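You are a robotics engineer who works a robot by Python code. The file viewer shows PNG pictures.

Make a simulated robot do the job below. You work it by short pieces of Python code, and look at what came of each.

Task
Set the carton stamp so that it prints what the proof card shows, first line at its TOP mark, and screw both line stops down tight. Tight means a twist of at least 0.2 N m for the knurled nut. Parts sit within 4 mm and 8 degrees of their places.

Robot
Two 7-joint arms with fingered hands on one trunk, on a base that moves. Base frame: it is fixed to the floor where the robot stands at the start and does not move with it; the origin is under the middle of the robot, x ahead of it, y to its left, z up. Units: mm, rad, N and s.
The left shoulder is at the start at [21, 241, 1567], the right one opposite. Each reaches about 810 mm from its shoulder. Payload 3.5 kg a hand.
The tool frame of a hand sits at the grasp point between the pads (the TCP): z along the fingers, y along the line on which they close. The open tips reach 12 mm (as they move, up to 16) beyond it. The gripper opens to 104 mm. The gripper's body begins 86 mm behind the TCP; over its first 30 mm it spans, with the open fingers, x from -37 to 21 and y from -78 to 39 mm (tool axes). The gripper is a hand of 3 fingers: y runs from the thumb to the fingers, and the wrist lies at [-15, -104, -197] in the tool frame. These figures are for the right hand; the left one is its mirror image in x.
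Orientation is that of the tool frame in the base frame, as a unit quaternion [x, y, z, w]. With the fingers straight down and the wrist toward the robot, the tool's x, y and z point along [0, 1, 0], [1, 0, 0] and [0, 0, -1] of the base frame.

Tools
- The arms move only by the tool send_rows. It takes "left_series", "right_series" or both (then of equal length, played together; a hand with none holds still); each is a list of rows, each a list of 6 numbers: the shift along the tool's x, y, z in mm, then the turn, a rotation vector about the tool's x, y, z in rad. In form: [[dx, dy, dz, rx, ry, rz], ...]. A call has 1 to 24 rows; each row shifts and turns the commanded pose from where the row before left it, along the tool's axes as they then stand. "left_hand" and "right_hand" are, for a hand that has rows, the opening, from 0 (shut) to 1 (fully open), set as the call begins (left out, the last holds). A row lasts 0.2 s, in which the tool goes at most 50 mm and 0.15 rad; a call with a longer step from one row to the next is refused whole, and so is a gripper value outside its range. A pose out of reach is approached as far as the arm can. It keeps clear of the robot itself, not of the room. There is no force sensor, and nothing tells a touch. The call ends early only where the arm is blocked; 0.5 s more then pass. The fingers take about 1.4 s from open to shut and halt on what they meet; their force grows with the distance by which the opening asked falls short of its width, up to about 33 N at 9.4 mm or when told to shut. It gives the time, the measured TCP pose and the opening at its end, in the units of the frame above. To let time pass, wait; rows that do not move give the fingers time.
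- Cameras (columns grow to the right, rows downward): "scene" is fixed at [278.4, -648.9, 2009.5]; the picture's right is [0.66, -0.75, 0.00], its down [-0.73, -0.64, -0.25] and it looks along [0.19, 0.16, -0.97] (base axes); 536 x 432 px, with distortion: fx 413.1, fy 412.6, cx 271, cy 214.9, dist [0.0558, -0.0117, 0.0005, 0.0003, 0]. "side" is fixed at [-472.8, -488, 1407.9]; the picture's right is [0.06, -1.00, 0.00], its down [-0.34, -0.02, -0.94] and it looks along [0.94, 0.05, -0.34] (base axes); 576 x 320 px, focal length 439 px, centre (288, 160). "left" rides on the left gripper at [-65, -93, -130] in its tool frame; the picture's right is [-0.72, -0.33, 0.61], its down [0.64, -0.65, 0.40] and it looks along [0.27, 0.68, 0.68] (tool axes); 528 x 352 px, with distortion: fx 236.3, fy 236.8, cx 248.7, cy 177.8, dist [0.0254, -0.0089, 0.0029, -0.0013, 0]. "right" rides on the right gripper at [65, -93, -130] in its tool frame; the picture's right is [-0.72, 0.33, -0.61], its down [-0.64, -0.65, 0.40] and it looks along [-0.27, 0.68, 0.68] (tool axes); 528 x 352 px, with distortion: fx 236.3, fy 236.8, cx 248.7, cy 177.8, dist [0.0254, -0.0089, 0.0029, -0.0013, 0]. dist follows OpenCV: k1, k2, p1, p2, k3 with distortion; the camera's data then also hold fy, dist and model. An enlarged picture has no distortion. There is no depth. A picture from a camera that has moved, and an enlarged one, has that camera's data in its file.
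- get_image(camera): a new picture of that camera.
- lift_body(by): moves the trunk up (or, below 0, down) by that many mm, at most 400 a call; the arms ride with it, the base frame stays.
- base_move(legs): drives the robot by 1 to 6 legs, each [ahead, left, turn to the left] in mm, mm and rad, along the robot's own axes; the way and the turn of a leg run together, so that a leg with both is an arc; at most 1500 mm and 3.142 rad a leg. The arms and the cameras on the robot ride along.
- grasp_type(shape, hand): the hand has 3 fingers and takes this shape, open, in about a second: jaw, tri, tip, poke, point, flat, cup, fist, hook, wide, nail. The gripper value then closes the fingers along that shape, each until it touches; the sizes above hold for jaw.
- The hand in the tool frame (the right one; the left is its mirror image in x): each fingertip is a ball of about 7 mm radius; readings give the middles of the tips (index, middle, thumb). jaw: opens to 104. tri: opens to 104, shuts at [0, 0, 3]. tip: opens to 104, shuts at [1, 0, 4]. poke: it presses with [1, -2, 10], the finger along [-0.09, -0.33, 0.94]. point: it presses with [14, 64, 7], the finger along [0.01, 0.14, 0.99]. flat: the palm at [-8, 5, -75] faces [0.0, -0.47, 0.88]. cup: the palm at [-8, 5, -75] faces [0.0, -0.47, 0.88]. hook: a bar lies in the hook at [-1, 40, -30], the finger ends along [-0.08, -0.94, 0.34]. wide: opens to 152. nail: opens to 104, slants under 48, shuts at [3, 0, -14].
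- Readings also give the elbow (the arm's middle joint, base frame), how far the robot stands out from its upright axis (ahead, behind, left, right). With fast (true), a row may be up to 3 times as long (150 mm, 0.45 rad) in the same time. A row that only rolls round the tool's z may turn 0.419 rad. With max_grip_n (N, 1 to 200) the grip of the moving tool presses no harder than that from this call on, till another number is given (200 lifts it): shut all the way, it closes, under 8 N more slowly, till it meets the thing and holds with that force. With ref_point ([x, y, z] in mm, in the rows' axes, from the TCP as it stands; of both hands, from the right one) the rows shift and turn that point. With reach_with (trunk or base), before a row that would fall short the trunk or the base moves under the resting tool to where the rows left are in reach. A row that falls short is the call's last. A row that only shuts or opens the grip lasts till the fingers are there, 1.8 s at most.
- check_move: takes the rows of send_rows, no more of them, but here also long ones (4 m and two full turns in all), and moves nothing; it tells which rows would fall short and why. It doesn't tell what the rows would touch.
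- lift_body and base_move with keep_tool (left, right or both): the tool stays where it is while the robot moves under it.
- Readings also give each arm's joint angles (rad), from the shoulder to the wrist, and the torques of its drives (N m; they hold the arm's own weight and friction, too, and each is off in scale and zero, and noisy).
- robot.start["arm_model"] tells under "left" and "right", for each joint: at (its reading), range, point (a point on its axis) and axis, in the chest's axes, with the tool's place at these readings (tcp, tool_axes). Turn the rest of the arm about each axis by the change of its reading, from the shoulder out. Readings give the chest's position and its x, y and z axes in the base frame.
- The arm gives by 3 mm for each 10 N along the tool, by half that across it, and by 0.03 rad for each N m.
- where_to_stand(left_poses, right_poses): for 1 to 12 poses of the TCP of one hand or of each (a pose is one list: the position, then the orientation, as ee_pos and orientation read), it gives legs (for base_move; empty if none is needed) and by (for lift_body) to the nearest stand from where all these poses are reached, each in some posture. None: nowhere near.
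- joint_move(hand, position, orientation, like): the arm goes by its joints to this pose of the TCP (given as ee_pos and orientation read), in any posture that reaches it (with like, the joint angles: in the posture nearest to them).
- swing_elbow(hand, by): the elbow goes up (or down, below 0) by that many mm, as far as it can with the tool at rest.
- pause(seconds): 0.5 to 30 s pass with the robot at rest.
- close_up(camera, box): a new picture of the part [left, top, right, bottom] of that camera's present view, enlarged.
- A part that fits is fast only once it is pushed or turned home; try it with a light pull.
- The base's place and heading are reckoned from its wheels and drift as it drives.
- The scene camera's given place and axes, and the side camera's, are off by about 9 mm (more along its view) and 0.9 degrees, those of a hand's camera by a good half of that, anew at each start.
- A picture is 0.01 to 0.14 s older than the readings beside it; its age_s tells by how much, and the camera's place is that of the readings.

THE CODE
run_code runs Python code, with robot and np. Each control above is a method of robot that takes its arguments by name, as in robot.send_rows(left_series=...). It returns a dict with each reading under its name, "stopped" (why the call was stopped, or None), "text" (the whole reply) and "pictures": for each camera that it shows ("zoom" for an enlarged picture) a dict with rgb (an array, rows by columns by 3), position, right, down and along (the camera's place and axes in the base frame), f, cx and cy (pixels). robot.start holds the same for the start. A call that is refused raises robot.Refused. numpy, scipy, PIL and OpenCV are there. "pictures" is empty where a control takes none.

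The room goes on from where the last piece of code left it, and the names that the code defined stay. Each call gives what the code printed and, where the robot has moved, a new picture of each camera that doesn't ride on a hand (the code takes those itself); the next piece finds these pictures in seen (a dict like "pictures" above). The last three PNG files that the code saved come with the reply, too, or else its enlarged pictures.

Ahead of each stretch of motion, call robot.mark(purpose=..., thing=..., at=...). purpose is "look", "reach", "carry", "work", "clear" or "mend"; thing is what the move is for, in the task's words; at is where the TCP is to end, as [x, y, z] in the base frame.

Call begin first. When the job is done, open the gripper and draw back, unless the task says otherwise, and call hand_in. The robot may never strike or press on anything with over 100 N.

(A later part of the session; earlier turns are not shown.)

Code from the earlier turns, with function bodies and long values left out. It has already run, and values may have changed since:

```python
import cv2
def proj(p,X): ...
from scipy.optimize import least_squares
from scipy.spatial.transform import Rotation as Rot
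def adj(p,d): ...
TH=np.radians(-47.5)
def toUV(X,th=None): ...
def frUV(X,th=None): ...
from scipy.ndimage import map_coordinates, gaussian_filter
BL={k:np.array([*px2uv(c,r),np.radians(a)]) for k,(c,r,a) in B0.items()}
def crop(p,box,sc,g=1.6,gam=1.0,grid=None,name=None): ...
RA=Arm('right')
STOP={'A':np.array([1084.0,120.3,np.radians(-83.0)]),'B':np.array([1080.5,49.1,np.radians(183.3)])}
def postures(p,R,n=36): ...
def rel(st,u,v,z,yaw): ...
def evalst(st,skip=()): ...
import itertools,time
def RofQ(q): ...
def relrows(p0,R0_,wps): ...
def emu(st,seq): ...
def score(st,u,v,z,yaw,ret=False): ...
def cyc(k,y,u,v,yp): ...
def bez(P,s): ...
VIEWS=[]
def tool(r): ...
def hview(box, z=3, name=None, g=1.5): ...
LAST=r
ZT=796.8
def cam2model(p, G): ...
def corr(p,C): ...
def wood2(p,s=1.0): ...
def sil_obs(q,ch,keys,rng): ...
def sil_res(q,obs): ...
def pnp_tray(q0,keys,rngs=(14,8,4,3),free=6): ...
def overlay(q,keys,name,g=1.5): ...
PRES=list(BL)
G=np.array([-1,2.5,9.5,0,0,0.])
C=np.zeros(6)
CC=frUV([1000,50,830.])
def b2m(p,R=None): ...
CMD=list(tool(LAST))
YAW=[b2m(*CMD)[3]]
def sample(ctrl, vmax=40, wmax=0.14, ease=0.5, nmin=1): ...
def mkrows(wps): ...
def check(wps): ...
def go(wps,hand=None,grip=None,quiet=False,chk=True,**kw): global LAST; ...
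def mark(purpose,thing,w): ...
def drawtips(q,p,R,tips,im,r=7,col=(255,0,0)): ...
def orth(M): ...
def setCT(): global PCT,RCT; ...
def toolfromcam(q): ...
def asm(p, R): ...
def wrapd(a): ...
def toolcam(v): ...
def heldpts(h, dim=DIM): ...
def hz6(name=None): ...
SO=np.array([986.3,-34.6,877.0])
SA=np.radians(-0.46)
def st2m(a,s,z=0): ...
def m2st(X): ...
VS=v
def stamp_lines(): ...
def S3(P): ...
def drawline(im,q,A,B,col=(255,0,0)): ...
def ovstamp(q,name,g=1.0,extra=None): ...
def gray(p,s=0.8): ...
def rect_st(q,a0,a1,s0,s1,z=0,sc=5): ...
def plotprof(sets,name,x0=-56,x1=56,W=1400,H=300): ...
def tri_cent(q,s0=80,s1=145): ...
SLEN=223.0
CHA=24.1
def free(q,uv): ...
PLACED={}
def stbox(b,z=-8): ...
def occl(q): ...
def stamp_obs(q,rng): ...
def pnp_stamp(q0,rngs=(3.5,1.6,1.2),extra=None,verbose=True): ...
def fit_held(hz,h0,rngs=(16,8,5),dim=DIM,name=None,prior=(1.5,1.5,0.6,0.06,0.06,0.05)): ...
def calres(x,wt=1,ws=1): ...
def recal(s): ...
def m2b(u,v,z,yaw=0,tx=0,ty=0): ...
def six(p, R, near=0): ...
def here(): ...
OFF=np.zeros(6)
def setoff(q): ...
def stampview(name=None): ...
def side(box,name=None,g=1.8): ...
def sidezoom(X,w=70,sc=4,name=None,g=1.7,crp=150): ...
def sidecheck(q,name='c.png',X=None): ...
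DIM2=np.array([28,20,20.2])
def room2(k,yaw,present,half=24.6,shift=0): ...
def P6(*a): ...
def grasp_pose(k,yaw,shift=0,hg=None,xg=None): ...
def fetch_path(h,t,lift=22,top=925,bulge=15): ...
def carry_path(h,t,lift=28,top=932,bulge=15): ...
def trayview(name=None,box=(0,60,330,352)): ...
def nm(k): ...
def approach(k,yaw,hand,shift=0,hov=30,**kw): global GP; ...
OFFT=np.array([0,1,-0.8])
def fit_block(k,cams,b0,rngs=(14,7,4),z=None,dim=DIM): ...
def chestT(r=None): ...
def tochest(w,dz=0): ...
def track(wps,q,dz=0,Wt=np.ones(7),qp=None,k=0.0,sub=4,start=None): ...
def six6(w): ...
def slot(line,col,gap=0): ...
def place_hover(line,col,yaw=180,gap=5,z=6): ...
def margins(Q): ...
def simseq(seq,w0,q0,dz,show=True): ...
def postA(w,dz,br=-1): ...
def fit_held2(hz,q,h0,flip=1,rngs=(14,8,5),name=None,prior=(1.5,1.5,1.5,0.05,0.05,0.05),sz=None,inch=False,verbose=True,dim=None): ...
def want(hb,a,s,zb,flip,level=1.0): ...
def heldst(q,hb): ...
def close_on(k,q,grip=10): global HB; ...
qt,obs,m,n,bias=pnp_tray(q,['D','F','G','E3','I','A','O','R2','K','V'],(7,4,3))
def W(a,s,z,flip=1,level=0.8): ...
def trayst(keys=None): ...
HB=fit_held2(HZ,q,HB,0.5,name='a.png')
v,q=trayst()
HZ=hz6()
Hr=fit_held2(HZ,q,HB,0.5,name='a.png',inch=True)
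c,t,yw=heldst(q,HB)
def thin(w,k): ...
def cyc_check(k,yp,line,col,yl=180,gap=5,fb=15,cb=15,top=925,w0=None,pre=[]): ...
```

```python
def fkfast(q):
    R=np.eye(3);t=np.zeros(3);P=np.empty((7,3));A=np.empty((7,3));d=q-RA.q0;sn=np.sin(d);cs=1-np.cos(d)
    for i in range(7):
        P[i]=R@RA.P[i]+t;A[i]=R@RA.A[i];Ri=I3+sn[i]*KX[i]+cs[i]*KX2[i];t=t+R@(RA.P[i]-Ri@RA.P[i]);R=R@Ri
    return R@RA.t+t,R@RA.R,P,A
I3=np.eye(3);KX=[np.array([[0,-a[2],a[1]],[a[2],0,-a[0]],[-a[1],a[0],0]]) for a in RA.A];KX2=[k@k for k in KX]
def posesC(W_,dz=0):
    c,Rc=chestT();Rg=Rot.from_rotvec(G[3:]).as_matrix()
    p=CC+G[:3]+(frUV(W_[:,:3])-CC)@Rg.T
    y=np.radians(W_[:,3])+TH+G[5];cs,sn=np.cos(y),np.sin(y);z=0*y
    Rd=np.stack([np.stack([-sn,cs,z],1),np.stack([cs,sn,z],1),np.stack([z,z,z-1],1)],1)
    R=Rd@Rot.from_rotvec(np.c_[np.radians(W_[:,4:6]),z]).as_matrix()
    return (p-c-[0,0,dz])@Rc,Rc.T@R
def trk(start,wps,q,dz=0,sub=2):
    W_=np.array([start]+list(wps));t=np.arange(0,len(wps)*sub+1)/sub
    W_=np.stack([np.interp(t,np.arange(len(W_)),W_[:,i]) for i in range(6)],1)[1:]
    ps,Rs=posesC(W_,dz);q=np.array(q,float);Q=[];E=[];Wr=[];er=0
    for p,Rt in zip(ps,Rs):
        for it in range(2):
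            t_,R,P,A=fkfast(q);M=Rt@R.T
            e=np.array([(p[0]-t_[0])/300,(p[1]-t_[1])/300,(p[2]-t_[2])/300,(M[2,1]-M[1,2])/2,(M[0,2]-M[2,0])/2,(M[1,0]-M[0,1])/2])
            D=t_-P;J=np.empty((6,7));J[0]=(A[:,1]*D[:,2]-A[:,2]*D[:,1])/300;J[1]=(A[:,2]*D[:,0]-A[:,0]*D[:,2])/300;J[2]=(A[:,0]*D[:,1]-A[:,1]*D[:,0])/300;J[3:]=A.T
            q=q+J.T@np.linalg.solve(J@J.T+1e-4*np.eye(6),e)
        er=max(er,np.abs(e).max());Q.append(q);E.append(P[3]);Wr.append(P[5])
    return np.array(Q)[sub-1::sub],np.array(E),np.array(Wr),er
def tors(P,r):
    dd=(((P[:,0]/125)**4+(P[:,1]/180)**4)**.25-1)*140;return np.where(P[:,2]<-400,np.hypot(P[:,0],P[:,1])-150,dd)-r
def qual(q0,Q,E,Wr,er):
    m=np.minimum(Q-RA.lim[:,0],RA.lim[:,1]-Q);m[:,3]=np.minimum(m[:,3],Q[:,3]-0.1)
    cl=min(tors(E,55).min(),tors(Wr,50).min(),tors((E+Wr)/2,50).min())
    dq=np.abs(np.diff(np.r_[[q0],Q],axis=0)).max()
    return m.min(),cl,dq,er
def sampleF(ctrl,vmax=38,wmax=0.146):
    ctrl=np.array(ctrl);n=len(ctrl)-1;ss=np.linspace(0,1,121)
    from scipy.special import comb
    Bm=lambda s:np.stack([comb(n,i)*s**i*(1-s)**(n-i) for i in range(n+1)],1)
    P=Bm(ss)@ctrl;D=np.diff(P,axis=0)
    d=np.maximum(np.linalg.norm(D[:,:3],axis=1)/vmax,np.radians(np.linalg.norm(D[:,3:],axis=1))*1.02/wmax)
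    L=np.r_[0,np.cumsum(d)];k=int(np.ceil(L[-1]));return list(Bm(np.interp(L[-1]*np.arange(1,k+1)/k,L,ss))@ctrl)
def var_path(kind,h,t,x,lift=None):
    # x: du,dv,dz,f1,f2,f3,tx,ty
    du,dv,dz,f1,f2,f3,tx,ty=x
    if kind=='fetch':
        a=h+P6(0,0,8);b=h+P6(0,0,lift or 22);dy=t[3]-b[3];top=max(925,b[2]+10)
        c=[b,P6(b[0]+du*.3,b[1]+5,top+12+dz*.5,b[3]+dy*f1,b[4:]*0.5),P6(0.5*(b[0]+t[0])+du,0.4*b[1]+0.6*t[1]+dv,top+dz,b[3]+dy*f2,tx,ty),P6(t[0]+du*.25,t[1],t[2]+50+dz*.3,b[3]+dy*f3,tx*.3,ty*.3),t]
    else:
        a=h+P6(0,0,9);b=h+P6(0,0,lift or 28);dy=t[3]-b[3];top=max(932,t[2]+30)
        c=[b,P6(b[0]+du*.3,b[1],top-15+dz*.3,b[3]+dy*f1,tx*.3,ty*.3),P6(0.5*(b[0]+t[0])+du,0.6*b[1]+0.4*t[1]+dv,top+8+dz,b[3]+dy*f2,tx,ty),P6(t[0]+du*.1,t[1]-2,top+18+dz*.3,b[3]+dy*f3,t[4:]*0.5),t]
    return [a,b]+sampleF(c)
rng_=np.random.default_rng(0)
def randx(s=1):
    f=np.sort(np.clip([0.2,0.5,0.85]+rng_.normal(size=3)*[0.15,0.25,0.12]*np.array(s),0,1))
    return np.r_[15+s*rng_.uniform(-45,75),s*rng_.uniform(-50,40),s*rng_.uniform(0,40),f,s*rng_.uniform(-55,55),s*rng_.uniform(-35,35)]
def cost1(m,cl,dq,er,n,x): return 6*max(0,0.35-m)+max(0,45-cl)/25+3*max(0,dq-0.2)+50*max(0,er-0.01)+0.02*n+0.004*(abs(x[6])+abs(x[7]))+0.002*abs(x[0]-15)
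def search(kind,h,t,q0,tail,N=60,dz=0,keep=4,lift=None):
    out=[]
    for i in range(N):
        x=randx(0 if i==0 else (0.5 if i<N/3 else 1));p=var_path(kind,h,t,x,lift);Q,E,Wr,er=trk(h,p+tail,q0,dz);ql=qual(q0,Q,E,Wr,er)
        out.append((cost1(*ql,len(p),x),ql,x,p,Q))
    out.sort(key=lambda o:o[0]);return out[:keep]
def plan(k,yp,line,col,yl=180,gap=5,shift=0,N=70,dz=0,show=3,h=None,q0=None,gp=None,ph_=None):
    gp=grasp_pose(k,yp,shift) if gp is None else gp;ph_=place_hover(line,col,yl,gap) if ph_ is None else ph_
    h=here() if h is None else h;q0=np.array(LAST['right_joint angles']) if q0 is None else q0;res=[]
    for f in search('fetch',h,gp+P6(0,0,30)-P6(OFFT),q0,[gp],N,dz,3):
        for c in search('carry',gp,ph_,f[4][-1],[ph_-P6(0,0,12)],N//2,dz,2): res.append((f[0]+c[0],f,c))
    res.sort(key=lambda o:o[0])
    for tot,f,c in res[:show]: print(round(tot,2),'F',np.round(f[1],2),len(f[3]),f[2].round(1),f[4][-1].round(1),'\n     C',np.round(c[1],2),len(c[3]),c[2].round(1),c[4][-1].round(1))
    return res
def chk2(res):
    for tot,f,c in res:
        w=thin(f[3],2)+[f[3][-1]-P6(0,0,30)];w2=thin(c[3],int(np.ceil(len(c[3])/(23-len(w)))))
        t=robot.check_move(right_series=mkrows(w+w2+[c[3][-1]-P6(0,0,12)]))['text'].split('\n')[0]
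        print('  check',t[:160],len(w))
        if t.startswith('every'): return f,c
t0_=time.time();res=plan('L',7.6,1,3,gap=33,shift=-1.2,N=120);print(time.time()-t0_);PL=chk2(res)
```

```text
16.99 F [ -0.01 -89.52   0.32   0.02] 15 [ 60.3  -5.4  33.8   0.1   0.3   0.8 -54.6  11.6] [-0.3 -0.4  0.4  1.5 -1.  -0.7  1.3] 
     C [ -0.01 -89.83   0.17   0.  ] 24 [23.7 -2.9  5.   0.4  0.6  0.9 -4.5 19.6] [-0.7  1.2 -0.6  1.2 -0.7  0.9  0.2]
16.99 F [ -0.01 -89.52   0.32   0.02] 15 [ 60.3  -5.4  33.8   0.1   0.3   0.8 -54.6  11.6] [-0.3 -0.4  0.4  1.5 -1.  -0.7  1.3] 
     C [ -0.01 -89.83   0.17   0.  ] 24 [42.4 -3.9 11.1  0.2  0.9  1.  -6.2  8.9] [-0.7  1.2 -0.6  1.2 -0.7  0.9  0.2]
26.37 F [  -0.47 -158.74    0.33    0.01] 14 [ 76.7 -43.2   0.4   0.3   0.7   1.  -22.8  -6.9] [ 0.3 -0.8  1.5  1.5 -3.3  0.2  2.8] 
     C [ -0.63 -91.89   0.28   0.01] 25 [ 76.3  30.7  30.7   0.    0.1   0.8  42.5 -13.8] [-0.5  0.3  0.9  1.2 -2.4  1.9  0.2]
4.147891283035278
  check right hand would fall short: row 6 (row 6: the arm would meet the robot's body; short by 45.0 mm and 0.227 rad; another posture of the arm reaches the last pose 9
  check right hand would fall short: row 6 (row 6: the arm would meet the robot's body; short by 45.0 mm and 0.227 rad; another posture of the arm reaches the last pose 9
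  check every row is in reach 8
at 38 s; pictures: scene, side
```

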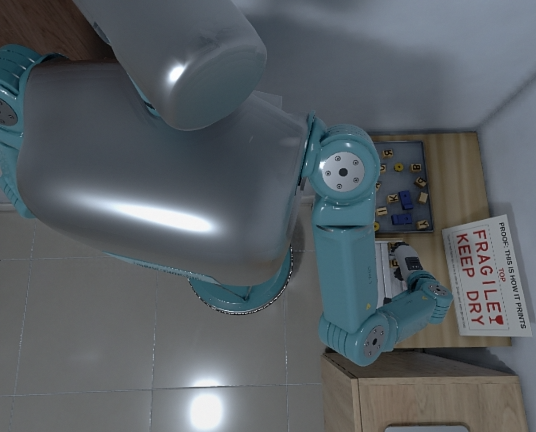

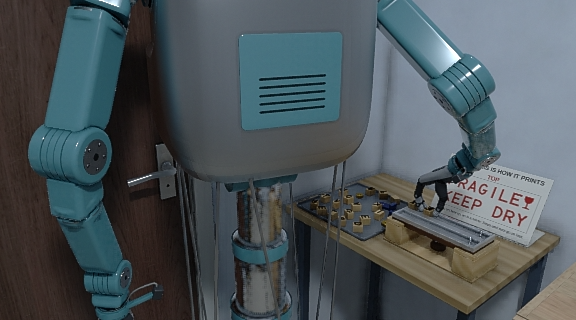

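```python
def swivel(w,q,dzs,dz=0):
    p,Rt=tochest(w,dz);q=np.array(q,float);out={};z0=None;sg=np.sign(dzs[0]);nprev=None
    for i in range(2000):
        t_,R,P,A=fkfast(q);e=np.r_[(p-t_)/300,Rot.from_matrix(Rt@R.T).as_rotvec()];J=np.r_[np.cross(A,t_-P).T/300,A.T]
        q=q+np.linalg.pinv(J)@e
        if i<6: continue
        if z0 is None: z0=P[3,2]
        n=np.linalg.svd(J)[2][-1];dE=(np.cross(A[:3],P[3]-P[:3]).T@n[:3])[2]
        if nprev is None: n=n*np.sign(dE)*sg
        else: n=n*np.sign(n@nprev)
        nprev=n;q=q+0.02*n
        for d in dzs:
            if d not in out and (P[3,2]-z0-d)*sg>=0: out[d]=q.copy()
        if len(out)==len(dzs): break
    return out
h1=here()+P6(0,0,24);q1_=trk(here(),[h1],LAST['right_joint angles'])[0][-1];print(q1_.round(2))
sw=swivel(h1,q1_,[20,40,60,80]);
for d,qq in sw.items():
    print(d,qq.round(2),toUV(chestT()[0]+chestT()[1]@fkfast(qq)[2][3]).round(0))
print(swivel(h1,q1_,[-20,-40,-60]))
Q,E=postA(h1,0,1);print(np.c_[Q,toUV(chestT()[0]+E@chestT()[1].T)][::2].round(2))
Q,E=postA(h1,0,-1);print(np.c_[Q,toUV(chestT()[0]+E@chestT()[1].T)][::2].round(2))
```

```text
[-0.98  0.25  0.73  1.49 -1.37  0.88  1.4 ]
20 [-1.06  0.35  0.61  1.49 -1.2   0.75  1.35] [ 826. -273. 1307.]
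40 [-1.13  0.45  0.5   1.49 -1.    0.64  1.25] [ 850. -277. 1327.]
60 [-1.19  0.56  0.38  1.49 -0.72  0.53  1.09] [ 879. -277. 1346.]
80 [-1.25  0.71  0.24  1.49 -0.28  0.45  0.79] [ 913. -268. 1366.]
{-20: array([-0.88360295,  0.16018843,  0.865584  ,  1.49221839, -1.52265822,  1.01852557,  1.42009205]), -40: array([-0.79214998,  0.09184021,  0.98587175,  1.49222886, -1.64556813,  1.14075877,  1.41822126]), -60: array([-0.68496246,  0.03096085,  1.12215647,  1.49223484, -1.77277609,  1.27196929,  1.39865292])}
[[   0.3     1.31   -2.35    1.49    1.64    1.13   -0.27 1051.1   -84.66 1362.18]
 [  -0.14    1.37   -1.78    1.49    1.51    1.01   -0.27 1047.05 -112.34 1374.45]
 [  -0.69    1.35   -1.12    1.49    1.38    0.89   -0.25 1038.6  -140.19 1383.75]
 [  -1.04    1.28   -0.64    1.49    1.22    0.77   -0.21 1026.   -167.36 1389.77]
 [  -1.      0.27    0.7     1.49   -1.33    0.85    1.39  808.14 -265.13 1290.91]
 [  -0.92    0.19    0.82    1.49   -1.47    0.97    1.42  789.39 -252.03 1270.67]
 [  -0.83    0.12    0.94    1.49   -1.6     1.09    1.42  774.06 -234.86 1250.58]
 [  -0.73    0.06    1.06    1.49   -1.72    1.21    1.41  762.62 -214.13 1231.28]
 [  -0.63    0.01    1.19    1.49   -1.83    1.33    1.38  755.41 -190.47 1213.34]
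 [  -0.52   -0.03    1.32    1.49   -1.95    1.45    1.34  752.66 -164.61 1197.3 ]
 [  -0.41   -0.05    1.46    1.49   -2.07    1.56    1.29  754.45 -137.33 1183.67]
 [  -0.3    -0.05    1.6     1.49   -2.2     1.66    1.23  760.72 -109.46 1172.84]
 [  -0.18   -0.04    1.73    1.49   -2.33    1.76    1.15  771.29  -81.84 1165.16]
 [  -0.07   -0.02    1.87    1.49   -2.48    1.84    1.05  785.83  -55.32 1160.84]
 [   2.71    1.77    1.7     1.49    1.45    0.95   -0.26 1043.36 -126.3  1379.49]
 [   2.25    1.82    2.29    1.49    1.3     0.83   -0.23 1032.8  -153.92 1387.18]]
[[   0.3     1.31   -2.35    1.49   -1.5    -1.13    2.87 1051.1   -84.66 1362.18]
 [  -0.14    1.37   -1.78    1.49   -1.63   -1.01    2.87 1047.05 -112.34 1374.45]
 [  -0.69    1.35   -1.12    1.49   -1.76   -0.89    2.89 1038.6  -140.19 1383.75]
 [  -1.      0.27    0.7     1.49    1.81   -0.85   -1.75  808.14 -265.13 1290.91]
 [  -0.92    0.19    0.82    1.49    1.67   -0.97   -1.73  789.39 -252.03 1270.67]
 [  -0.83    0.12    0.94    1.49    1.55   -1.09   -1.72  774.06 -234.86 1250.58]
 [  -0.73    0.06    1.06    1.49    1.43   -1.21   -1.73  762.62 -214.13 1231.28]
 [  -0.63    0.01    1.19    1.49    1.31   -1.33   -1.76  755.41 -190.47 1213.34]
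 [  -0.52   -0.03    1.32    1.49    1.19   -1.45   -1.8   752.66 -164.61 1197.3 ]
 [  -0.41   -0.05    1.46    1.49    1.07   -1.56   -1.85  754.45 -137.33 1183.67]
 [  -0.3    -0.05    1.6     1.49    0.94   -1.66   -1.92  760.72 -109.46 1172.84]
 [  -0.18   -0.04    1.73    1.49    0.81   -1.76   -1.99  771.29  -81.84 1165.16]
 [  -0.07   -0.02    1.87    1.49    0.66   -1.84   -2.09  785.83  -55.32 1160.84]
 [   2.71    1.77    1.7     1.49   -1.69   -0.95    2.88 1043.36 -126.3  1379.49]]
at 38 s; pictures: none, as the robot has not moved
```

```python
gpL=grasp_pose('L',7.6,-1.2)
def bestpost(w,like,dz=0):
    p,R=tochest(w,dz);Q,E,W_=postures(p,R,180);i=np.argmin(np.abs(Q-like).sum(1));return Q[i]
def jpath(q0,q1,n=12):
    c,Rc=chestT()
    for s in np.linspace(0,1,n):
        t_,R,P,A=fkfast(q0+(q1-q0)*s);p=c+Rc@t_;R=Rc@R
        print('  ',b2m(p).round(0),'tilt',np.degrees(np.arccos(-R[2,2])).round(0),'elb',b2m(c+Rc@P[3]).round(0),'wrist cl',tors(P[5:6],50).round(0))
qL=bestpost(gpL+P6(0,0,60),np.array([-0.3,0.6,-0.6,1.7,-0.2,-1.4,2.0]));print(qL.round(2));jpath(q1_,qL)
for d in (60,80):
    print('swing',d);res=plan('L',7.6,1,3,gap=33,shift=-1.2,N=100,q0=sw[d],h=h1-P6(0,0,22),show=2)
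```

```text
[-0.3   0.52 -0.62  1.8  -0.4  -1.47  1.99]
   [1007.  -92.  910.] tilt 2.0 elb [ 805. -256. 1278.] wrist cl [219.]
   [1018.  -26.  900.] tilt 7.0 elb [ 813. -243. 1263.] wrist cl [201.]
   [1023.   32.  896.] tilt 12.0 elb [ 821. -230. 1250.] wrist cl [181.]
   [1024.   83.  895.] tilt 16.0 elb [ 829. -217. 1238.] wrist cl [159.]
   [1020.  125.  894.] tilt 19.0 elb [ 836. -203. 1227.] wrist cl [224.]
   [1011.  157.  893.] tilt 20.0 elb [ 844. -189. 1218.] wrist cl [199.]
   [998. 181. 891.] tilt 20.0 elb [ 852. -174. 1210.] wrist cl [175.]
   [980. 195. 886.] tilt 18.0 elb [ 859. -160. 1203.] wrist cl [153.]
   [960. 200. 881.] tilt 15.0 elb [ 867. -146. 1198.] wrist cl [55.]
   [937. 196. 877.] tilt 11.0 elb [ 875. -132. 1194.] wrist cl [42.]
   [914. 182. 875.] tilt 6.0 elb [ 882. -118. 1191.] wrist cl [31.]
   [894. 161. 876.] tilt 0.0 elb [ 890. -104. 1189.] wrist cl [21.]
swing 60
8.06 F [-0.11 21.3   0.22  0.01] 14 [70.5 23.1  4.7  0.   0.   0.8 18.6 22.7] [-0.3  0.3 -0.5  1.5 -0.5 -1.2  1.9] 
     C [ 0.08 12.78  0.27  0.01] 24 [-4.3 -7.8 16.4  0.   0.7  0.9 -0.6 30.4] [-0.9  0.9  0.1  1.2 -1.3  1.2  0.4]
8.2 F [-0.11 21.3   0.22  0.01] 14 [70.5 23.1  4.7  0.   0.   0.8 18.6 22.7] [-0.3  0.3 -0.5  1.5 -0.5 -1.2  1.9] 
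     C [-0.   17.8   0.24  0.01] 24 [31.3 12.5  6.7  0.3  0.5  0.9  4.9 11.1] [-0.9  0.9  0.   1.2 -1.3  1.2  0.4]
swing 80
8.98 F [-0.2  14.95  0.23  0.01] 14 [81.7  8.7  8.6  0.   0.7  0.9 42.2 16.8] [-0.3  0.3 -0.4  1.5 -0.6 -1.2  1.9] 
     C [ 0.04 15.35  0.17  0.  ] 24 [ 61.8 -33.4   2.4   0.3   0.6   1.    5.2  20. ] [-0.9  1.  -0.1  1.2 -1.1  1.1  0.4]
9.32 F [-0.18 14.53  0.24  0.01] 14 [66.4 26.5  7.8  0.3  0.6  1.  44.4  9.5] [-0.3  0.3 -0.4  1.5 -0.6 -1.2  1.9] 
     C [-0.05 14.92  0.17  0.  ] 24 [34.5 16.4  0.8  0.3  0.5  0.8  6.7 15.7] [-0.9  1.  -0.1  1.2 -1.2  1.1  0.4]
at 38 s; pictures: none, as the robot has not moved
```

```python
def jmove(w,like):
    global LAST
    p,R=m2b(*w);r=robot.joint_move(hand='right',position=[float(x) for x in p],orientation=[float(x) for x in Rot.from_matrix(R).as_quat()],like=[float(x) for x in like])
    LAST=r;CMD[:]=[p,R];YAW[0]=w[3];pp,RR=tool(r)
    if r['stopped']: print(r['text']);raise RuntimeError
    print('t',r['clock'],'at',b2m(pp,RR).round(1),'err',toUV(pp-p).round(1),'q',np.round(r['right_joint angles'],2),'elb',toUV(r['right_elbow']).round(0));return r
h=here();r=go([h+P6(0,0,8),h+P6(0,0,26),P6(h[:2],h[2]+52,h[3])])
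GP=grasp_pose('L',7.6,-1.2);mark('reach',nm('L'),GP)
w=GP+P6(0,0,75)-P6(OFFT);qL=bestpost(w,np.array([-0.35,0.62,-0.6,1.8,-0.3,-1.4,2.0]));jpath(np.array(LAST['right_joint angles']),qL,7)
r=jmove(w,qL)
r=go(sampleF([here(),GP+P6(0,0,30)-P6(OFFT)],vmax=23),hand=0.345)
v,q=trayview();VIEWS.append(v);setoff(q);overlay(q,PRES,'a.png');print(GP)
```

```text
t 39.1 at [1008.7  -91.8  938.3   89.4] err [1.3 0.1 0.3] [-0.0026  0.001  -0.0051] w 25.1 [[5.5, 18.6, 3.5], [-11.5, 21.2, 3.9], [0.4, -20.4, 2.9]] q [-1.02  0.23  0.8   1.62 -1.45  0.93  1.54] elb [ 791. -271. 1296.]
   [1009.  -91.  940.] tilt 0.0 elb [ 798. -264. 1289.] wrist cl [221.]
   [1024.   38.  929.] tilt 14.0 elb [ 816. -240. 1260.] wrist cl [186.]
   [1023.  133.  932.] tilt 23.0 elb [ 833. -214. 1237.] wrist cl [145.]
   [1007.  193.  929.] tilt 25.0 elb [ 850. -187. 1218.] wrist cl [102.]
   [975. 217. 916.] tilt 22.0 elb [ 867. -159. 1206.] wrist cl [65.]
   [933. 205. 899.] tilt 13.0 elb [ 884. -132. 1198.] wrist cl [40.]
   [894. 160. 892.] tilt 0.0 elb [ 901. -105. 1194.] wrist cl [20.]
t 42.5 at [893.9 159.9 892.3   7.6] err [-0.1  0.1  0.1] q [-0.31  0.55 -0.62  1.87 -0.38 -1.52  1.98] elb [ 893. -113. 1198.]
t 43.3 at [895.3 159.1 847.5   7.6] err [ 1.3 -0.7  0.3] [ 0.0013 -0.0025  0.0003] w 34.2 [[5.7, 25.2, 4.4], [-10.6, 24.8, 3.9], [0.4, -25.9, 2.9]] q [-0.27  0.48 -0.63  1.67 -0.42 -1.39  2.03] elb [ 881. -105. 1190.]
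tray pnp 0.16 372
seen tool [894.96 159.17 847.1    7.64   0.14   0.09] off [ 0.99 -0.64 -0.1   0.04  0.14  0.09]
[893.97729057 160.81389246 816.4          7.6          0.           0.        ]
at 43 s; pictures: scene, side, a.png
```

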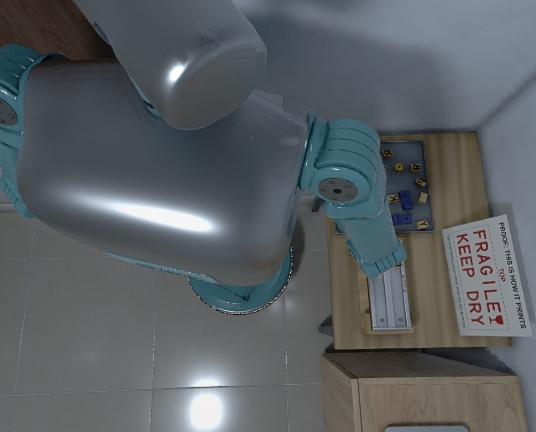

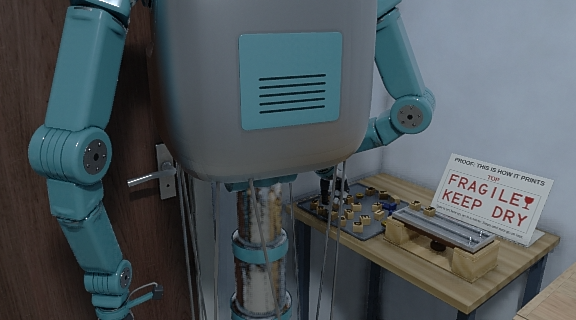

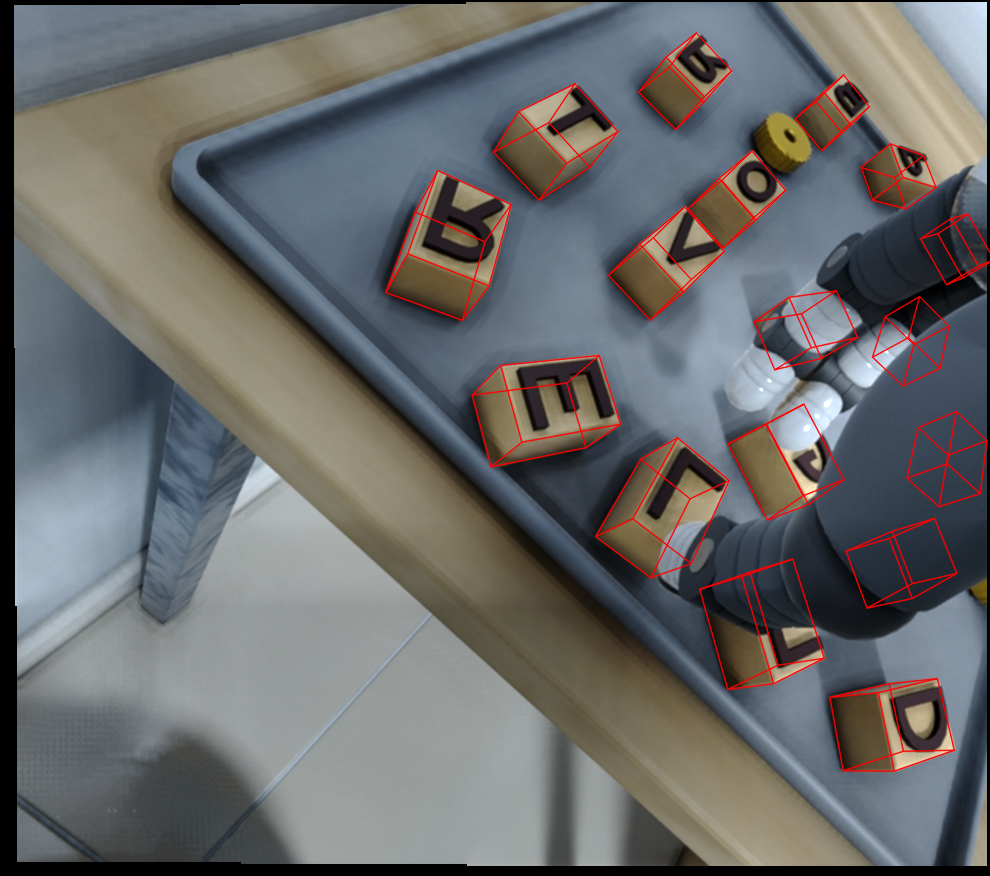

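```python
def trk(start,wps,q,dz=0,sub=2):
    W_=np.array([start]+list(wps));t=np.arange(0,len(wps)*sub+1)/sub
    W_=np.stack([np.interp(t,np.arange(len(W_)),W_[:,i]) for i in range(6)],1)[1:]
    ps,Rs=posesC(W_,dz);q=np.array(q,float);Q=[];E=[];Wr=[];er=0;lo=RA.lim[:,0]+0.007;hi=RA.lim[:,1]-0.007
    for p,Rt in zip(ps,Rs):
        for it in range(2):
            t_,R,P,A=fkfast(q);M=Rt@R.T
            e=np.array([(p[0]-t_[0])/300,(p[1]-t_[1])/300,(p[2]-t_[2])/300,(M[2,1]-M[1,2])/2,(M[0,2]-M[2,0])/2,(M[1,0]-M[0,1])/2])
            D=t_-P;J=np.empty((6,7));J[0]=(A[:,1]*D[:,2]-A[:,2]*D[:,1])/300;J[1]=(A[:,2]*D[:,0]-A[:,0]*D[:,2])/300;J[2]=(A[:,0]*D[:,1]-A[:,1]*D[:,0])/300;J[3:]=A.T
            dq=J.T@np.linalg.solve(J@J.T+1e-4*np.eye(6),e);qn=q+dq;bad=(qn<lo)|(qn>hi)
            if bad.any():
                d0=np.where(bad,np.clip(qn,lo,hi)-q,0);J2=J*(~bad);qn=np.clip(q+d0+J2.T@np.linalg.solve(J2@J2.T+1e-4*np.eye(6),e-J@d0),lo,hi)
            q=qn
        er=max(er,np.abs(e).max());Q.append(q);E.append(P[3]);Wr.append(P[5])
    return np.array(Q)[sub-1::sub],np.array(E),np.array(Wr),er
def qual(q0,Q,E,Wr,er):
    m=np.minimum(Q-RA.lim[:,0],RA.lim[:,1]-Q);m[:,3]=np.minimum(m[:,3],Q[:,3]-0.1);m[:,0]+=0.25
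    cl=min(tors(E,55).min(),tors(Wr,50).min()+20,tors((E+Wr)/2,50).min()+10)
    return m.min(),cl,np.abs(np.diff(np.r_[[q0],Q],axis=0)).max(),er
def descend():
    h=here();t=GP-OFF
    r=go([P6(t[:2],h[2]-5,t[3:]),t+P6(0,0,14),t+P6(0,0,5),t],chk=False)
    v,q=trayview();setoff(q);d=GP-six(*toolfromcam(q),GP[3]);a=np.radians(GP[3])
    e=np.array([-d[0]*np.sin(a)+d[1]*np.cos(a),d[0]*np.cos(a)+d[1]*np.sin(a),d[2]]);print('to go (x,y,up)',e.round(2));return q,e
def plancarry(ph_,N=60,start=None,q0=None):
    start=here() if start is None else start
    res=search('carry',start,ph_,np.array(LAST['right_joint angles']) if q0 is None else q0,[ph_-P6(0,0,12)],N,0,6)
    for c in res:
        t=robot.check_move(right_series=mkrows(thin(c[3],2)+[ph_-P6(0,0,12)]))['text'].split('\n')[0]
        print('C',np.round(c[1],2),len(c[3]),c[2].round(1),c[4][-1].round(1),t[:120])
        if t.startswith('every'): return c[3]
q,e=descend()
overlay(crop(q,[400,250,990,800],1.5,1.5),PRES,'a.png',1)
PH=place_hover(1,3,180,gap=58.6+20+5-50.6,z=7)-P6(OFFT);CP=plancarry(PH)
```

```text
t 44.6 at [892.7 161.5 815.6   7.6] err [-0.3  0.1 -0.9] [0.0031 0.0019 0.001 ] w 34.2 [[5.7, 25.2, 4.4], [-10.6, 24.8, 3.9], [0.4, -25.9, 2.9]] q [-0.23  0.43 -0.65  1.51 -0.45 -1.3   2.07] elb [ 867.  -91. 1181.]
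tray pnp 0.28 305
seen tool [892.62 160.93 816.06   7.66   0.1    0.07] off [-0.37 -0.52 -0.44  0.1   0.24  0.15]
to go (x,y,up) [-0.3   1.33  0.34]
C [ 0.26 40.05  0.22  0.01] 24 [42.1 -2.5  2.8  0.2  0.6  0.7 21.8 28.2] [-0.9  0.9  0.1  1.2 -1.3  1.2  0.4] every row is in reach
at 45 s; pictures: scene, side, a.png
```

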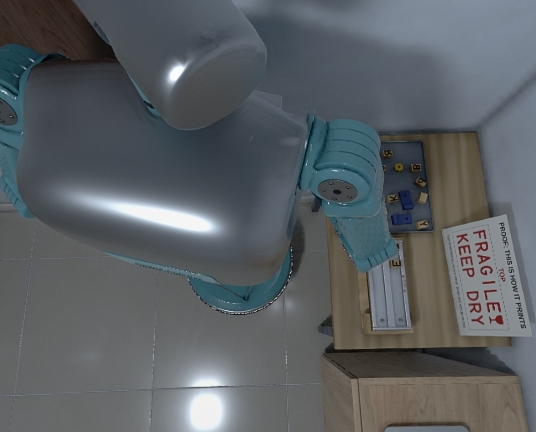

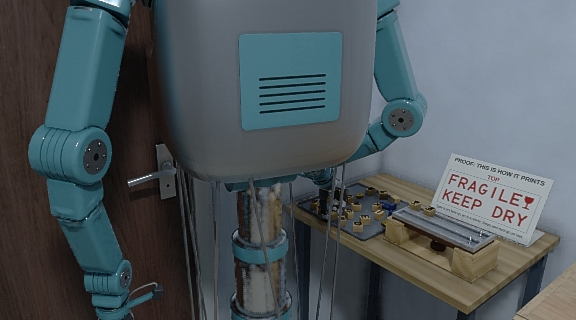

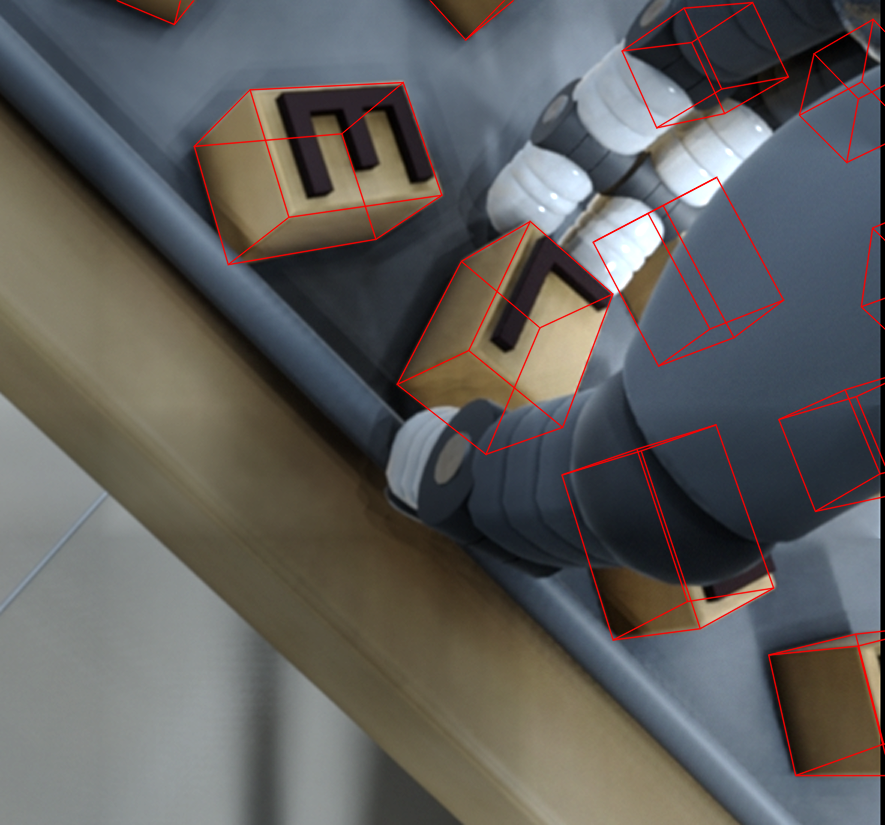

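```python
def obstacles():
    O=[(*st2m(0,111.5)[:2],SA,112/2+6,260/2,SO[2])]
    for b in PLACED.values(): O.append((*st2m(b[0],b[1])[:2],SA,14,10,SO[2]+14.7))
    for a in (CHA,-CHA): O.append((*st2m(a,205.6)[:2],0,3.5,3.5,SO[2]+12))
    for k in PRES: O.append((*BL[k],14,10,ZT+23))
    for s_ in STOP.values(): O.append((*(s_[:2]+13.5*np.array([np.cos(s_[2]),np.sin(s_[2])])),s_[2],28.5,14,ZT+20))
    return np.array(O+EXTRA)
EXTRA=[]
PTS_H=np.array([[x,y,18.8] for x in (-12.5,7.5) for y in (-15,13)]+[[6,18,12],[-12,18,12],[-19,18,6],[0,-21,12]])
PTS_E=np.array([[6,25,12],[-11,25,12],[0,-25,12],[-18,25,6],[13,25,6]])
def clearance(wps,pts,skip0=2,skip1=1):
    W_=np.array(wps);t=np.arange(skip0*3,(len(W_)-1-skip1)*3+1)/3
    W_=np.stack([np.interp(t,np.arange(len(W_)),W_[:,i]) for i in range(6)],1)
    y=np.radians(W_[:,3]);cs,sn=np.cos(y),np.sin(y);z=0*y
    R=np.stack([np.stack([-sn,cs,z],1),np.stack([cs,sn,z],1),np.stack([z,z,z-1],1)],1)@Rot.from_rotvec(np.c_[np.radians(W_[:,4:6]),z]).as_matrix()
    P=(W_[:,None,:3]+np.einsum('nij,kj->nki',R,pts)).reshape(-1,3);O=obstacles()
    dx=P[:,None,0]-O[:,0];dy=P[:,None,1]-O[:,1];c,s=np.cos(O[:,2]),np.sin(O[:,2])
    D=np.stack([np.abs(c*dx+s*dy)-O[:,3],np.abs(-s*dx+c*dy)-O[:,4],P[:,None,2]-O[:,5]+0*dx],-1)
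    d=np.linalg.norm(np.maximum(D,0),axis=-1)+np.minimum(D.max(-1),0)
    big=np.array([[65,-93,-130],[-15,-104,-197],[0,55,-50],[-25,50,-50],[20,50,-50]]);rad=np.array([20,50,10,10,10])
    Pb=W_[:,None,:3]+np.einsum('nij,kj->nki',R,big)
    return d.min(),(342-Pb[...,1]-rad).min()
def var_path(kind,h,t,x,lift=None):
    du,dv,dz,f1,f2,f3,tx,ty=x
    if kind=='fetch':
        a=h+P6(0,0,8);b=h+P6(0,0,lift or 24);dy=t[3]-b[3];top=max(925,b[2]+10)
        c=[b,P6(b[0]+du*.2,b[1],top+22+dz*.5,b[3]+dy*f1,b[4:]*0.5),P6(0.5*(b[0]+t[0])+du,0.4*b[1]+0.6*t[1]+dv,top+15+dz,b[3]+dy*f2,tx,ty),P6(t[0]+du*.25,t[1],t[2]+55+dz*.3,b[3]+dy*f3,tx*.3,ty*.3),t]
    else:
        a=h+P6(0,0,9);b=h+P6(0,0,lift or 30);dy=t[3]-b[3];top=max(932,t[2]+30)
        c=[b,P6(b[0]+du*.3,b[1],top-10+dz*.3,b[3]+dy*f1,tx*.3,ty*.3),P6(0.5*(b[0]+t[0])+du,0.45*b[1]+0.55*t[1]+dv,top+12+dz,b[3]+dy*f2,tx,ty),P6(t[0]+du*.1,t[1]-16,top+34+dz*.3,b[3]+dy*f3,t[4:]*0.5),t]
    return [a,b]+sampleF(c)
def search(kind,h,t,q0,tail,N=60,dz=0,keep=4,lift=None,pts=None):
    out=[]
    for i in range(N):
        x=randx(0 if i==0 else (0.5 if i<N/3 else 1));p=var_path(kind,h,t,x,lift)
        cl,wall=clearance(p,(PTS_E if kind=='fetch' else PTS_H) if pts is None else pts)
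        Q,E,Wr,er=trk(h,p+tail,q0,dz);ql=qual(q0,Q,E,Wr,er)
        out.append((cost1(*ql,len(p),x)+0.4*max(0,11-cl)+0.2*max(0,20-wall)+0.5*(len(p)>24),ql+(cl,wall),x,p,Q))
    out.sort(key=lambda o:o[0]);return out[:keep]
HD=DIM2.copy()
close_on('L',q)
CP=plancarry(PH,100)
mark('carry',nm('L'),place_hover(1,3,180,0,-6))
r=go(CP,chk=False)
def stamplook(inch=False):
    global HB,HZ,q,v
    v,q=stampview();setoff(q);HZ=hz6();HB=fit_held2(HZ,q,HB,1,name='a.png',inch=inch);return heldst(q,HB)
c,t,yw=stamplook();VIEWS.append(v)
```

```text
t 46.0 at [892.  161.5 815.9   7.6] err [-1.   0.  -0.6] [0.0031 0.0019 0.001 ] w 20.9 [[5.9, 17.0, 3.9], [-11.0, 17.0, 3.8], [0.3, -22.2, 2.7]] q [-0.23  0.43 -0.65  1.51 -0.45 -1.3   2.07] elb [ 867.  -91. 1181.]
expected in hand [-2.8 -2.3 -0.9  0.   0.   0. ]
C [  0.51  41.85   0.29   0.    23.31 123.49] 25 [78.2 -1.4 34.3  0.2  0.7  1.  40.5  8.3] [ 0.2  1.3 -1.8  1.2 -0.1  0.8 -0.1] every row is in reach
t 52.1 at [1008.5 -121.7  903.4  179.6] err [-1.2  0.2  1.7] [ 0.0011 -0.0026  0.0012] w 20.9 [[5.9, 17.0, 3.9], [-11.0, 17.0, 3.8], [-0.9, -20.2, 3.2]] q [ 0.02  1.4  -1.6   1.3  -0.22  0.74 -0.06] elb [1058.  -93. 1382.]
stamp pnp: n 86 pts 1 med 0.48 pt res [-0.3  2. ]
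seen tool [1006.35 -121.73  898.67  180.87   -0.7     1.24] off [-3.37  0.16 -3.03  1.33 -0.7   1.24]
held [-1.21 -2.94 -3.84] rot deg [ 3.3 -3.8  1.8] med 0.94 n 32 14
block bottom (a,s,z) [24.61 84.7   6.99] top [23.71 85.6  27.15] yaw -0.6 tips [[3.9, 93.3, 19.8], [3.5, 76.4, 19.5], [40.9, 85.7, 19.9]]
at 52 s; pictures: scene, side, a.png
```

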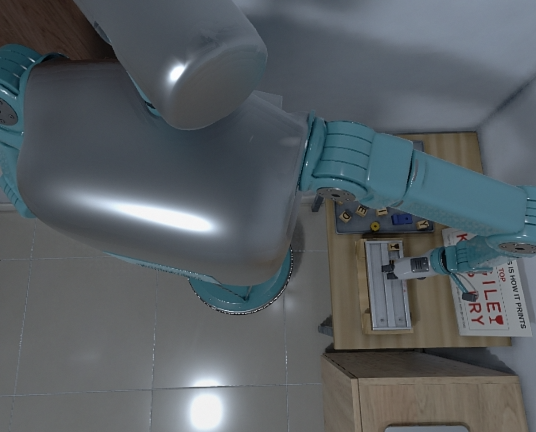

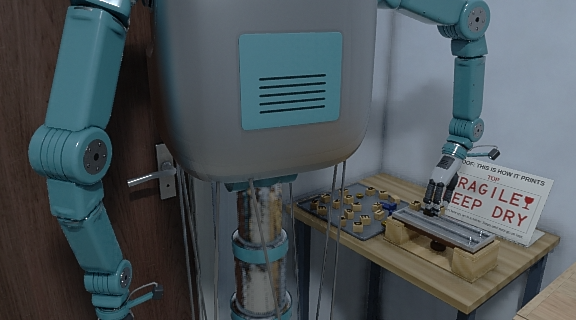

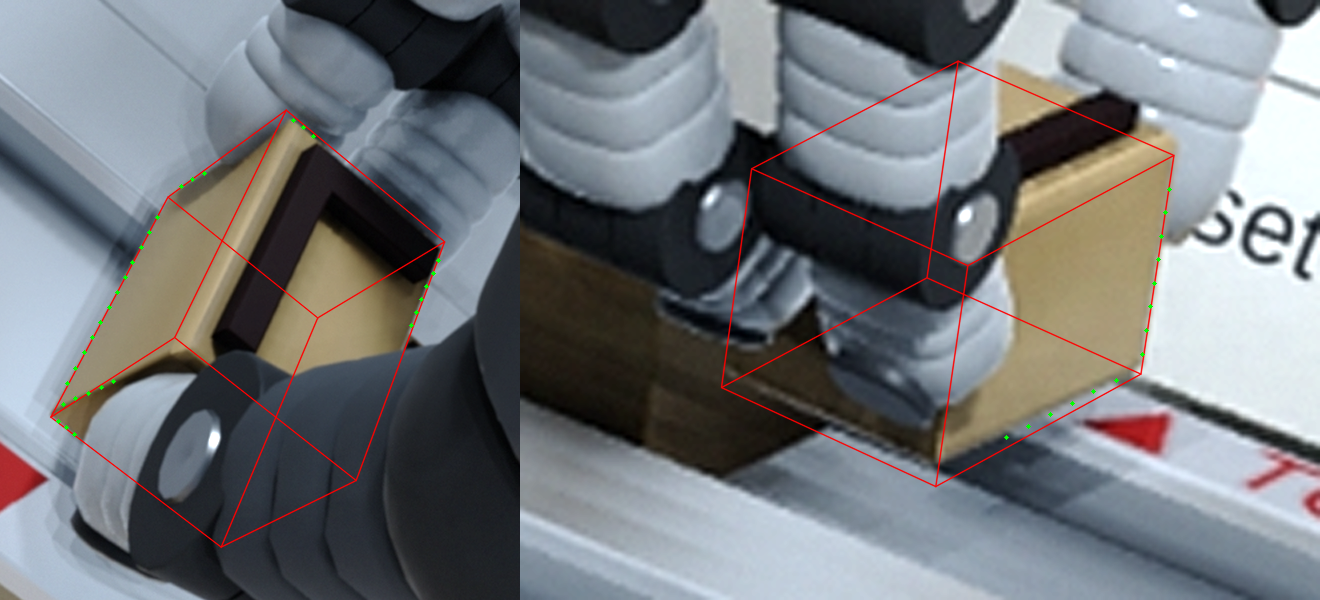

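```python
VIEWS.pop()
q0=cam2model(corr(v,C),G);print(six(*toolfromcam(q0),180).round(2))
ob,pts=stamp_obs(q0,3.5)
def ex(im):
    for o in ob: cv2.circle(im,tuple(o[1].round().astype(int)),2,(0,255,0),-1)
ovstamp(q0,'a.png',1.0,ex)
sets=[]
cs=[]
for s0,s1 in ((100,110),(140,150),(170,180)):
    y=rect_st(q0,-56,56,s0,s1,sc=10).astype(float).mean(2).mean(1);cs.append((np.arange(56,-56,-0.1)[:len(y)],y))
plotprof([cs],'b.png',H=400)
```

```text
[1009.14 -121.25  902.81  179.45   -0.03   -0.09]
at 52 s; pictures: a.png, b.png
```

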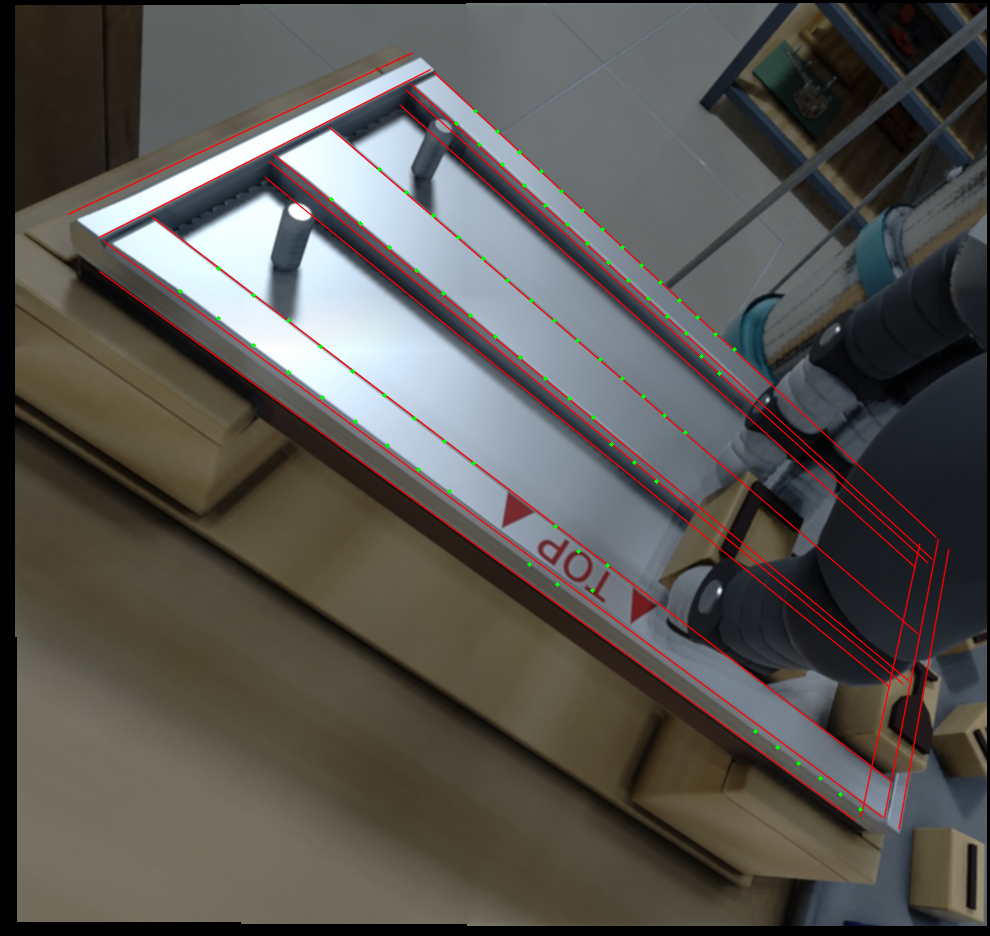

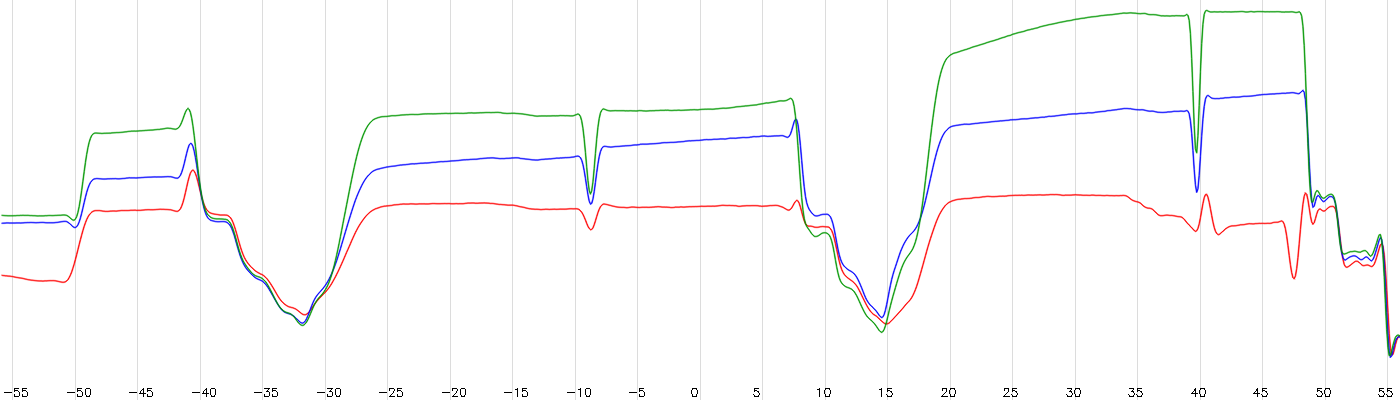

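```python
REND=[223.9]
def stamp_obs(q,rng,full=True):
    sg=1 if m2st(toUV(q['position']))[0]>0 else -1
    g=gray(q,0.6);ob=[];om=occl(q)
    feats=[(sg*40.0,'valley',0),(-sg*8.2,'valley',0),(-sg*48.8,'edge',-sg)]
    if full: feats+=[(sg*48.9,'edge',sg),(sg*8.45,'edge',sg),(-sg*39.75,'edge',sg)]
    da=np.arange(-rng,rng+.001,0.05)
    def find(aa,ss,kind,sn):
        uv=proj(q,frUV(st2m(aa,ss,0)).reshape(-1,3));c=uv.reshape(*aa.shape,2)[[0,0,-1,-1],[0,-1,0,-1]]
        if ((S3([aa.mean(),ss.mean(),0])-q['position'])@q['along'])<30 or not free(q,c).all() or om[c[:,1].astype(int),c[:,0].astype(int)].any(): return None
        y=np.log(5+map_coordinates(g,[uv[:,1],uv[:,0]],order=1).reshape(aa.shape).mean(1))
        sc=-sn*np.gradient(gaussian_filter(y,3))/0.05 if kind=='edge' else np.gradient(np.gradient(gaussian_filter(y,4)))/0.0025
        i=np.argmax(sc[4:-4])+4
        return da[i] if sc[i]>0.15 and 4<i<len(da)-5 else None
    for a,kind,sn in feats:
        for s0 in np.arange(8,SLEN-6,8.):
            if a>39 and 85<s0<138: continue
            d=find(*np.meshgrid(a+da,s0+np.linspace(-3,3,13),indexing='ij'),kind,sn)
            if d is not None: ob.append(([a,s0-3,0],proj(q,S3([a+d,s0,0]))[0],[a,s0+3,0]))
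    for a0 in (-34,-14,14,20,28,34):
        ss,aa=np.meshgrid(REND[0]+da,a0+np.linspace(-2,2,9),indexing='ij');d=find(aa,ss,'edge',-1)
        if d is not None and full: ob.append(([a0-2,REND[0],0],proj(q,S3([a0,REND[0]+d,0]))[0],[a0+2,REND[0],0]))
    pts=[]
    for s0 in (92.4,130.65):
        c=proj(q,S3([[40,s0-3.5,0],[40,s0+3.5,0],[48,s0,0]]))
        if ((S3([45,s0,0])-q['position'])@q['along'])<30 or not free(q,c).all() or om[c[:,1].astype(int),c[:,0].astype(int)].any(): continue
        im=rect_st(q,35,54,s0-9,s0+9,sc=10).astype(float);m=((im[...,0]-im[...,1])/(im[...,0]+im[...,1]+1))>0.12
        n,lab,st,ce=cv2.connectedComponentsWithStats(m.astype(np.uint8))
        cand=[(abs(st[i,4]-3000),ce[i]) for i in range(1,n) if 2400<st[i,4]<4000]
        if cand:
            c=min(cand,key=lambda x:x[0])[1];pts.append(([42.9,s0,0],proj(q,S3([54-c[1]/10,s0-9+c[0]/10,0]))[0]))
    return ob,pts
def pnp_stamp(q0,rngs=(3.2,1.3,1.0),extra=None,verbose=True):
    q=q0;p0,R0_=toolfromcam(q0)
    for it,rng in enumerate(rngs):
        ob,pts=stamp_obs(q,rng,it>0)
        A=S3([o[0] for o in ob]);B=S3([o[2] for o in ob]);Q=np.array([o[1] for o in ob])
        def f(d):
            qq=adj(q,np.r_[d[:3],d[3:]/300]);a=proj(qq,A);b=proj(qq,B);t=(b-a)/np.linalg.norm(b-a,axis=1)[:,None]
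            r=[(Q-a)[:,0]*t[:,1]-(Q-a)[:,1]*t[:,0]]
            for P,uv in pts+(extra or []): r.append(2*(proj(qq,S3(P))[0]-uv))
            r=np.concatenate(r);r=np.sign(r)*0.6*np.sqrt(np.log1p((r/0.6)**2)*1.0+0.05*(r/0.6)**2/(1+np.abs(r)))
            p,R=toolfromcam(qq)
            return np.concatenate([r,(p-p0)*0.35,Rot.from_matrix(R@R0_.T).as_rotvec()*200])
        s=least_squares(f,np.zeros(6));q=adj(q,np.r_[s.x[:3],s.x[3:]/300])
    if verbose: print('stamp pnp: n',len(ob),'pts',len(pts),'med',np.median(np.abs(s.fun[:len(ob)])).round(2),'pt res',(s.fun[len(ob):-6]/2).round(1),'vs reading',toUV(toolfromcam(q)[0]-p0).round(1))
    return q
q=pnp_stamp(q0);v['fit']=q;setoff(q);print(tri_cent(q)[-2:])
y=rect_st(q,12,20,215,236,sc=10).astype(float).mean(2).mean(0);y2=rect_st(q,-36,-30,215,236,sc=10).astype(float).mean(2).mean(0);x=np.arange(215,236,0.1)[:len(y)]
plotprof([[(x,y),(x,y2)]],'b.png',215,236,900)
print(six(*toolfromcam(pnp_stamp(cam2model(corr(VS,C),G))),180).round(2),six(*toolfromcam(VS['fit']),180).round(2))
HB=fit_held2(HZ,q,np.r_[-2.8,-1.5,-1,0,0,0],1,name='a.png');c,t,yw=heldst(q,HB)
```

```text
stamp pnp: n 84 pts 1 med 0.22 pt res [ 0.  -0.2] vs reading [-0.2 -0.7 -0.6]
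seen tool [1008.98 -121.94  902.21  179.56   -0.13   -0.16] off [-0.75 -0.05  0.51  0.02 -0.13 -0.16]
[(np.float64(42.98), np.float64(92.37), np.float64(32.19)), (np.float64(42.96), np.float64(130.63), np.float64(29.86))]
stamp pnp: n 90 pts 2 med 0.18 pt res [ 0.2 -0.2  0.1 -0.4] vs reading [ 0.   0.6 -0.5]
[1009.5   -43.7   921.42  179.23   -0.17   -0.14] [1009.48  -43.65  921.41  179.26   -0.15   -0.08]
held [-2.59 -2.07 -1.14] rot deg [ 0.2 -2.3  1.8] med 0.87 n 32 16
block bottom (a,s,z) [25.48 83.69  7.87] top [25.45 84.57 28.05] yaw -1.8 tips [[6.4, 93.0, 23.0], [6.4, 76.1, 23.2], [43.6, 86.2, 23.7]]
at 52 s; pictures: b.png, a.png
```

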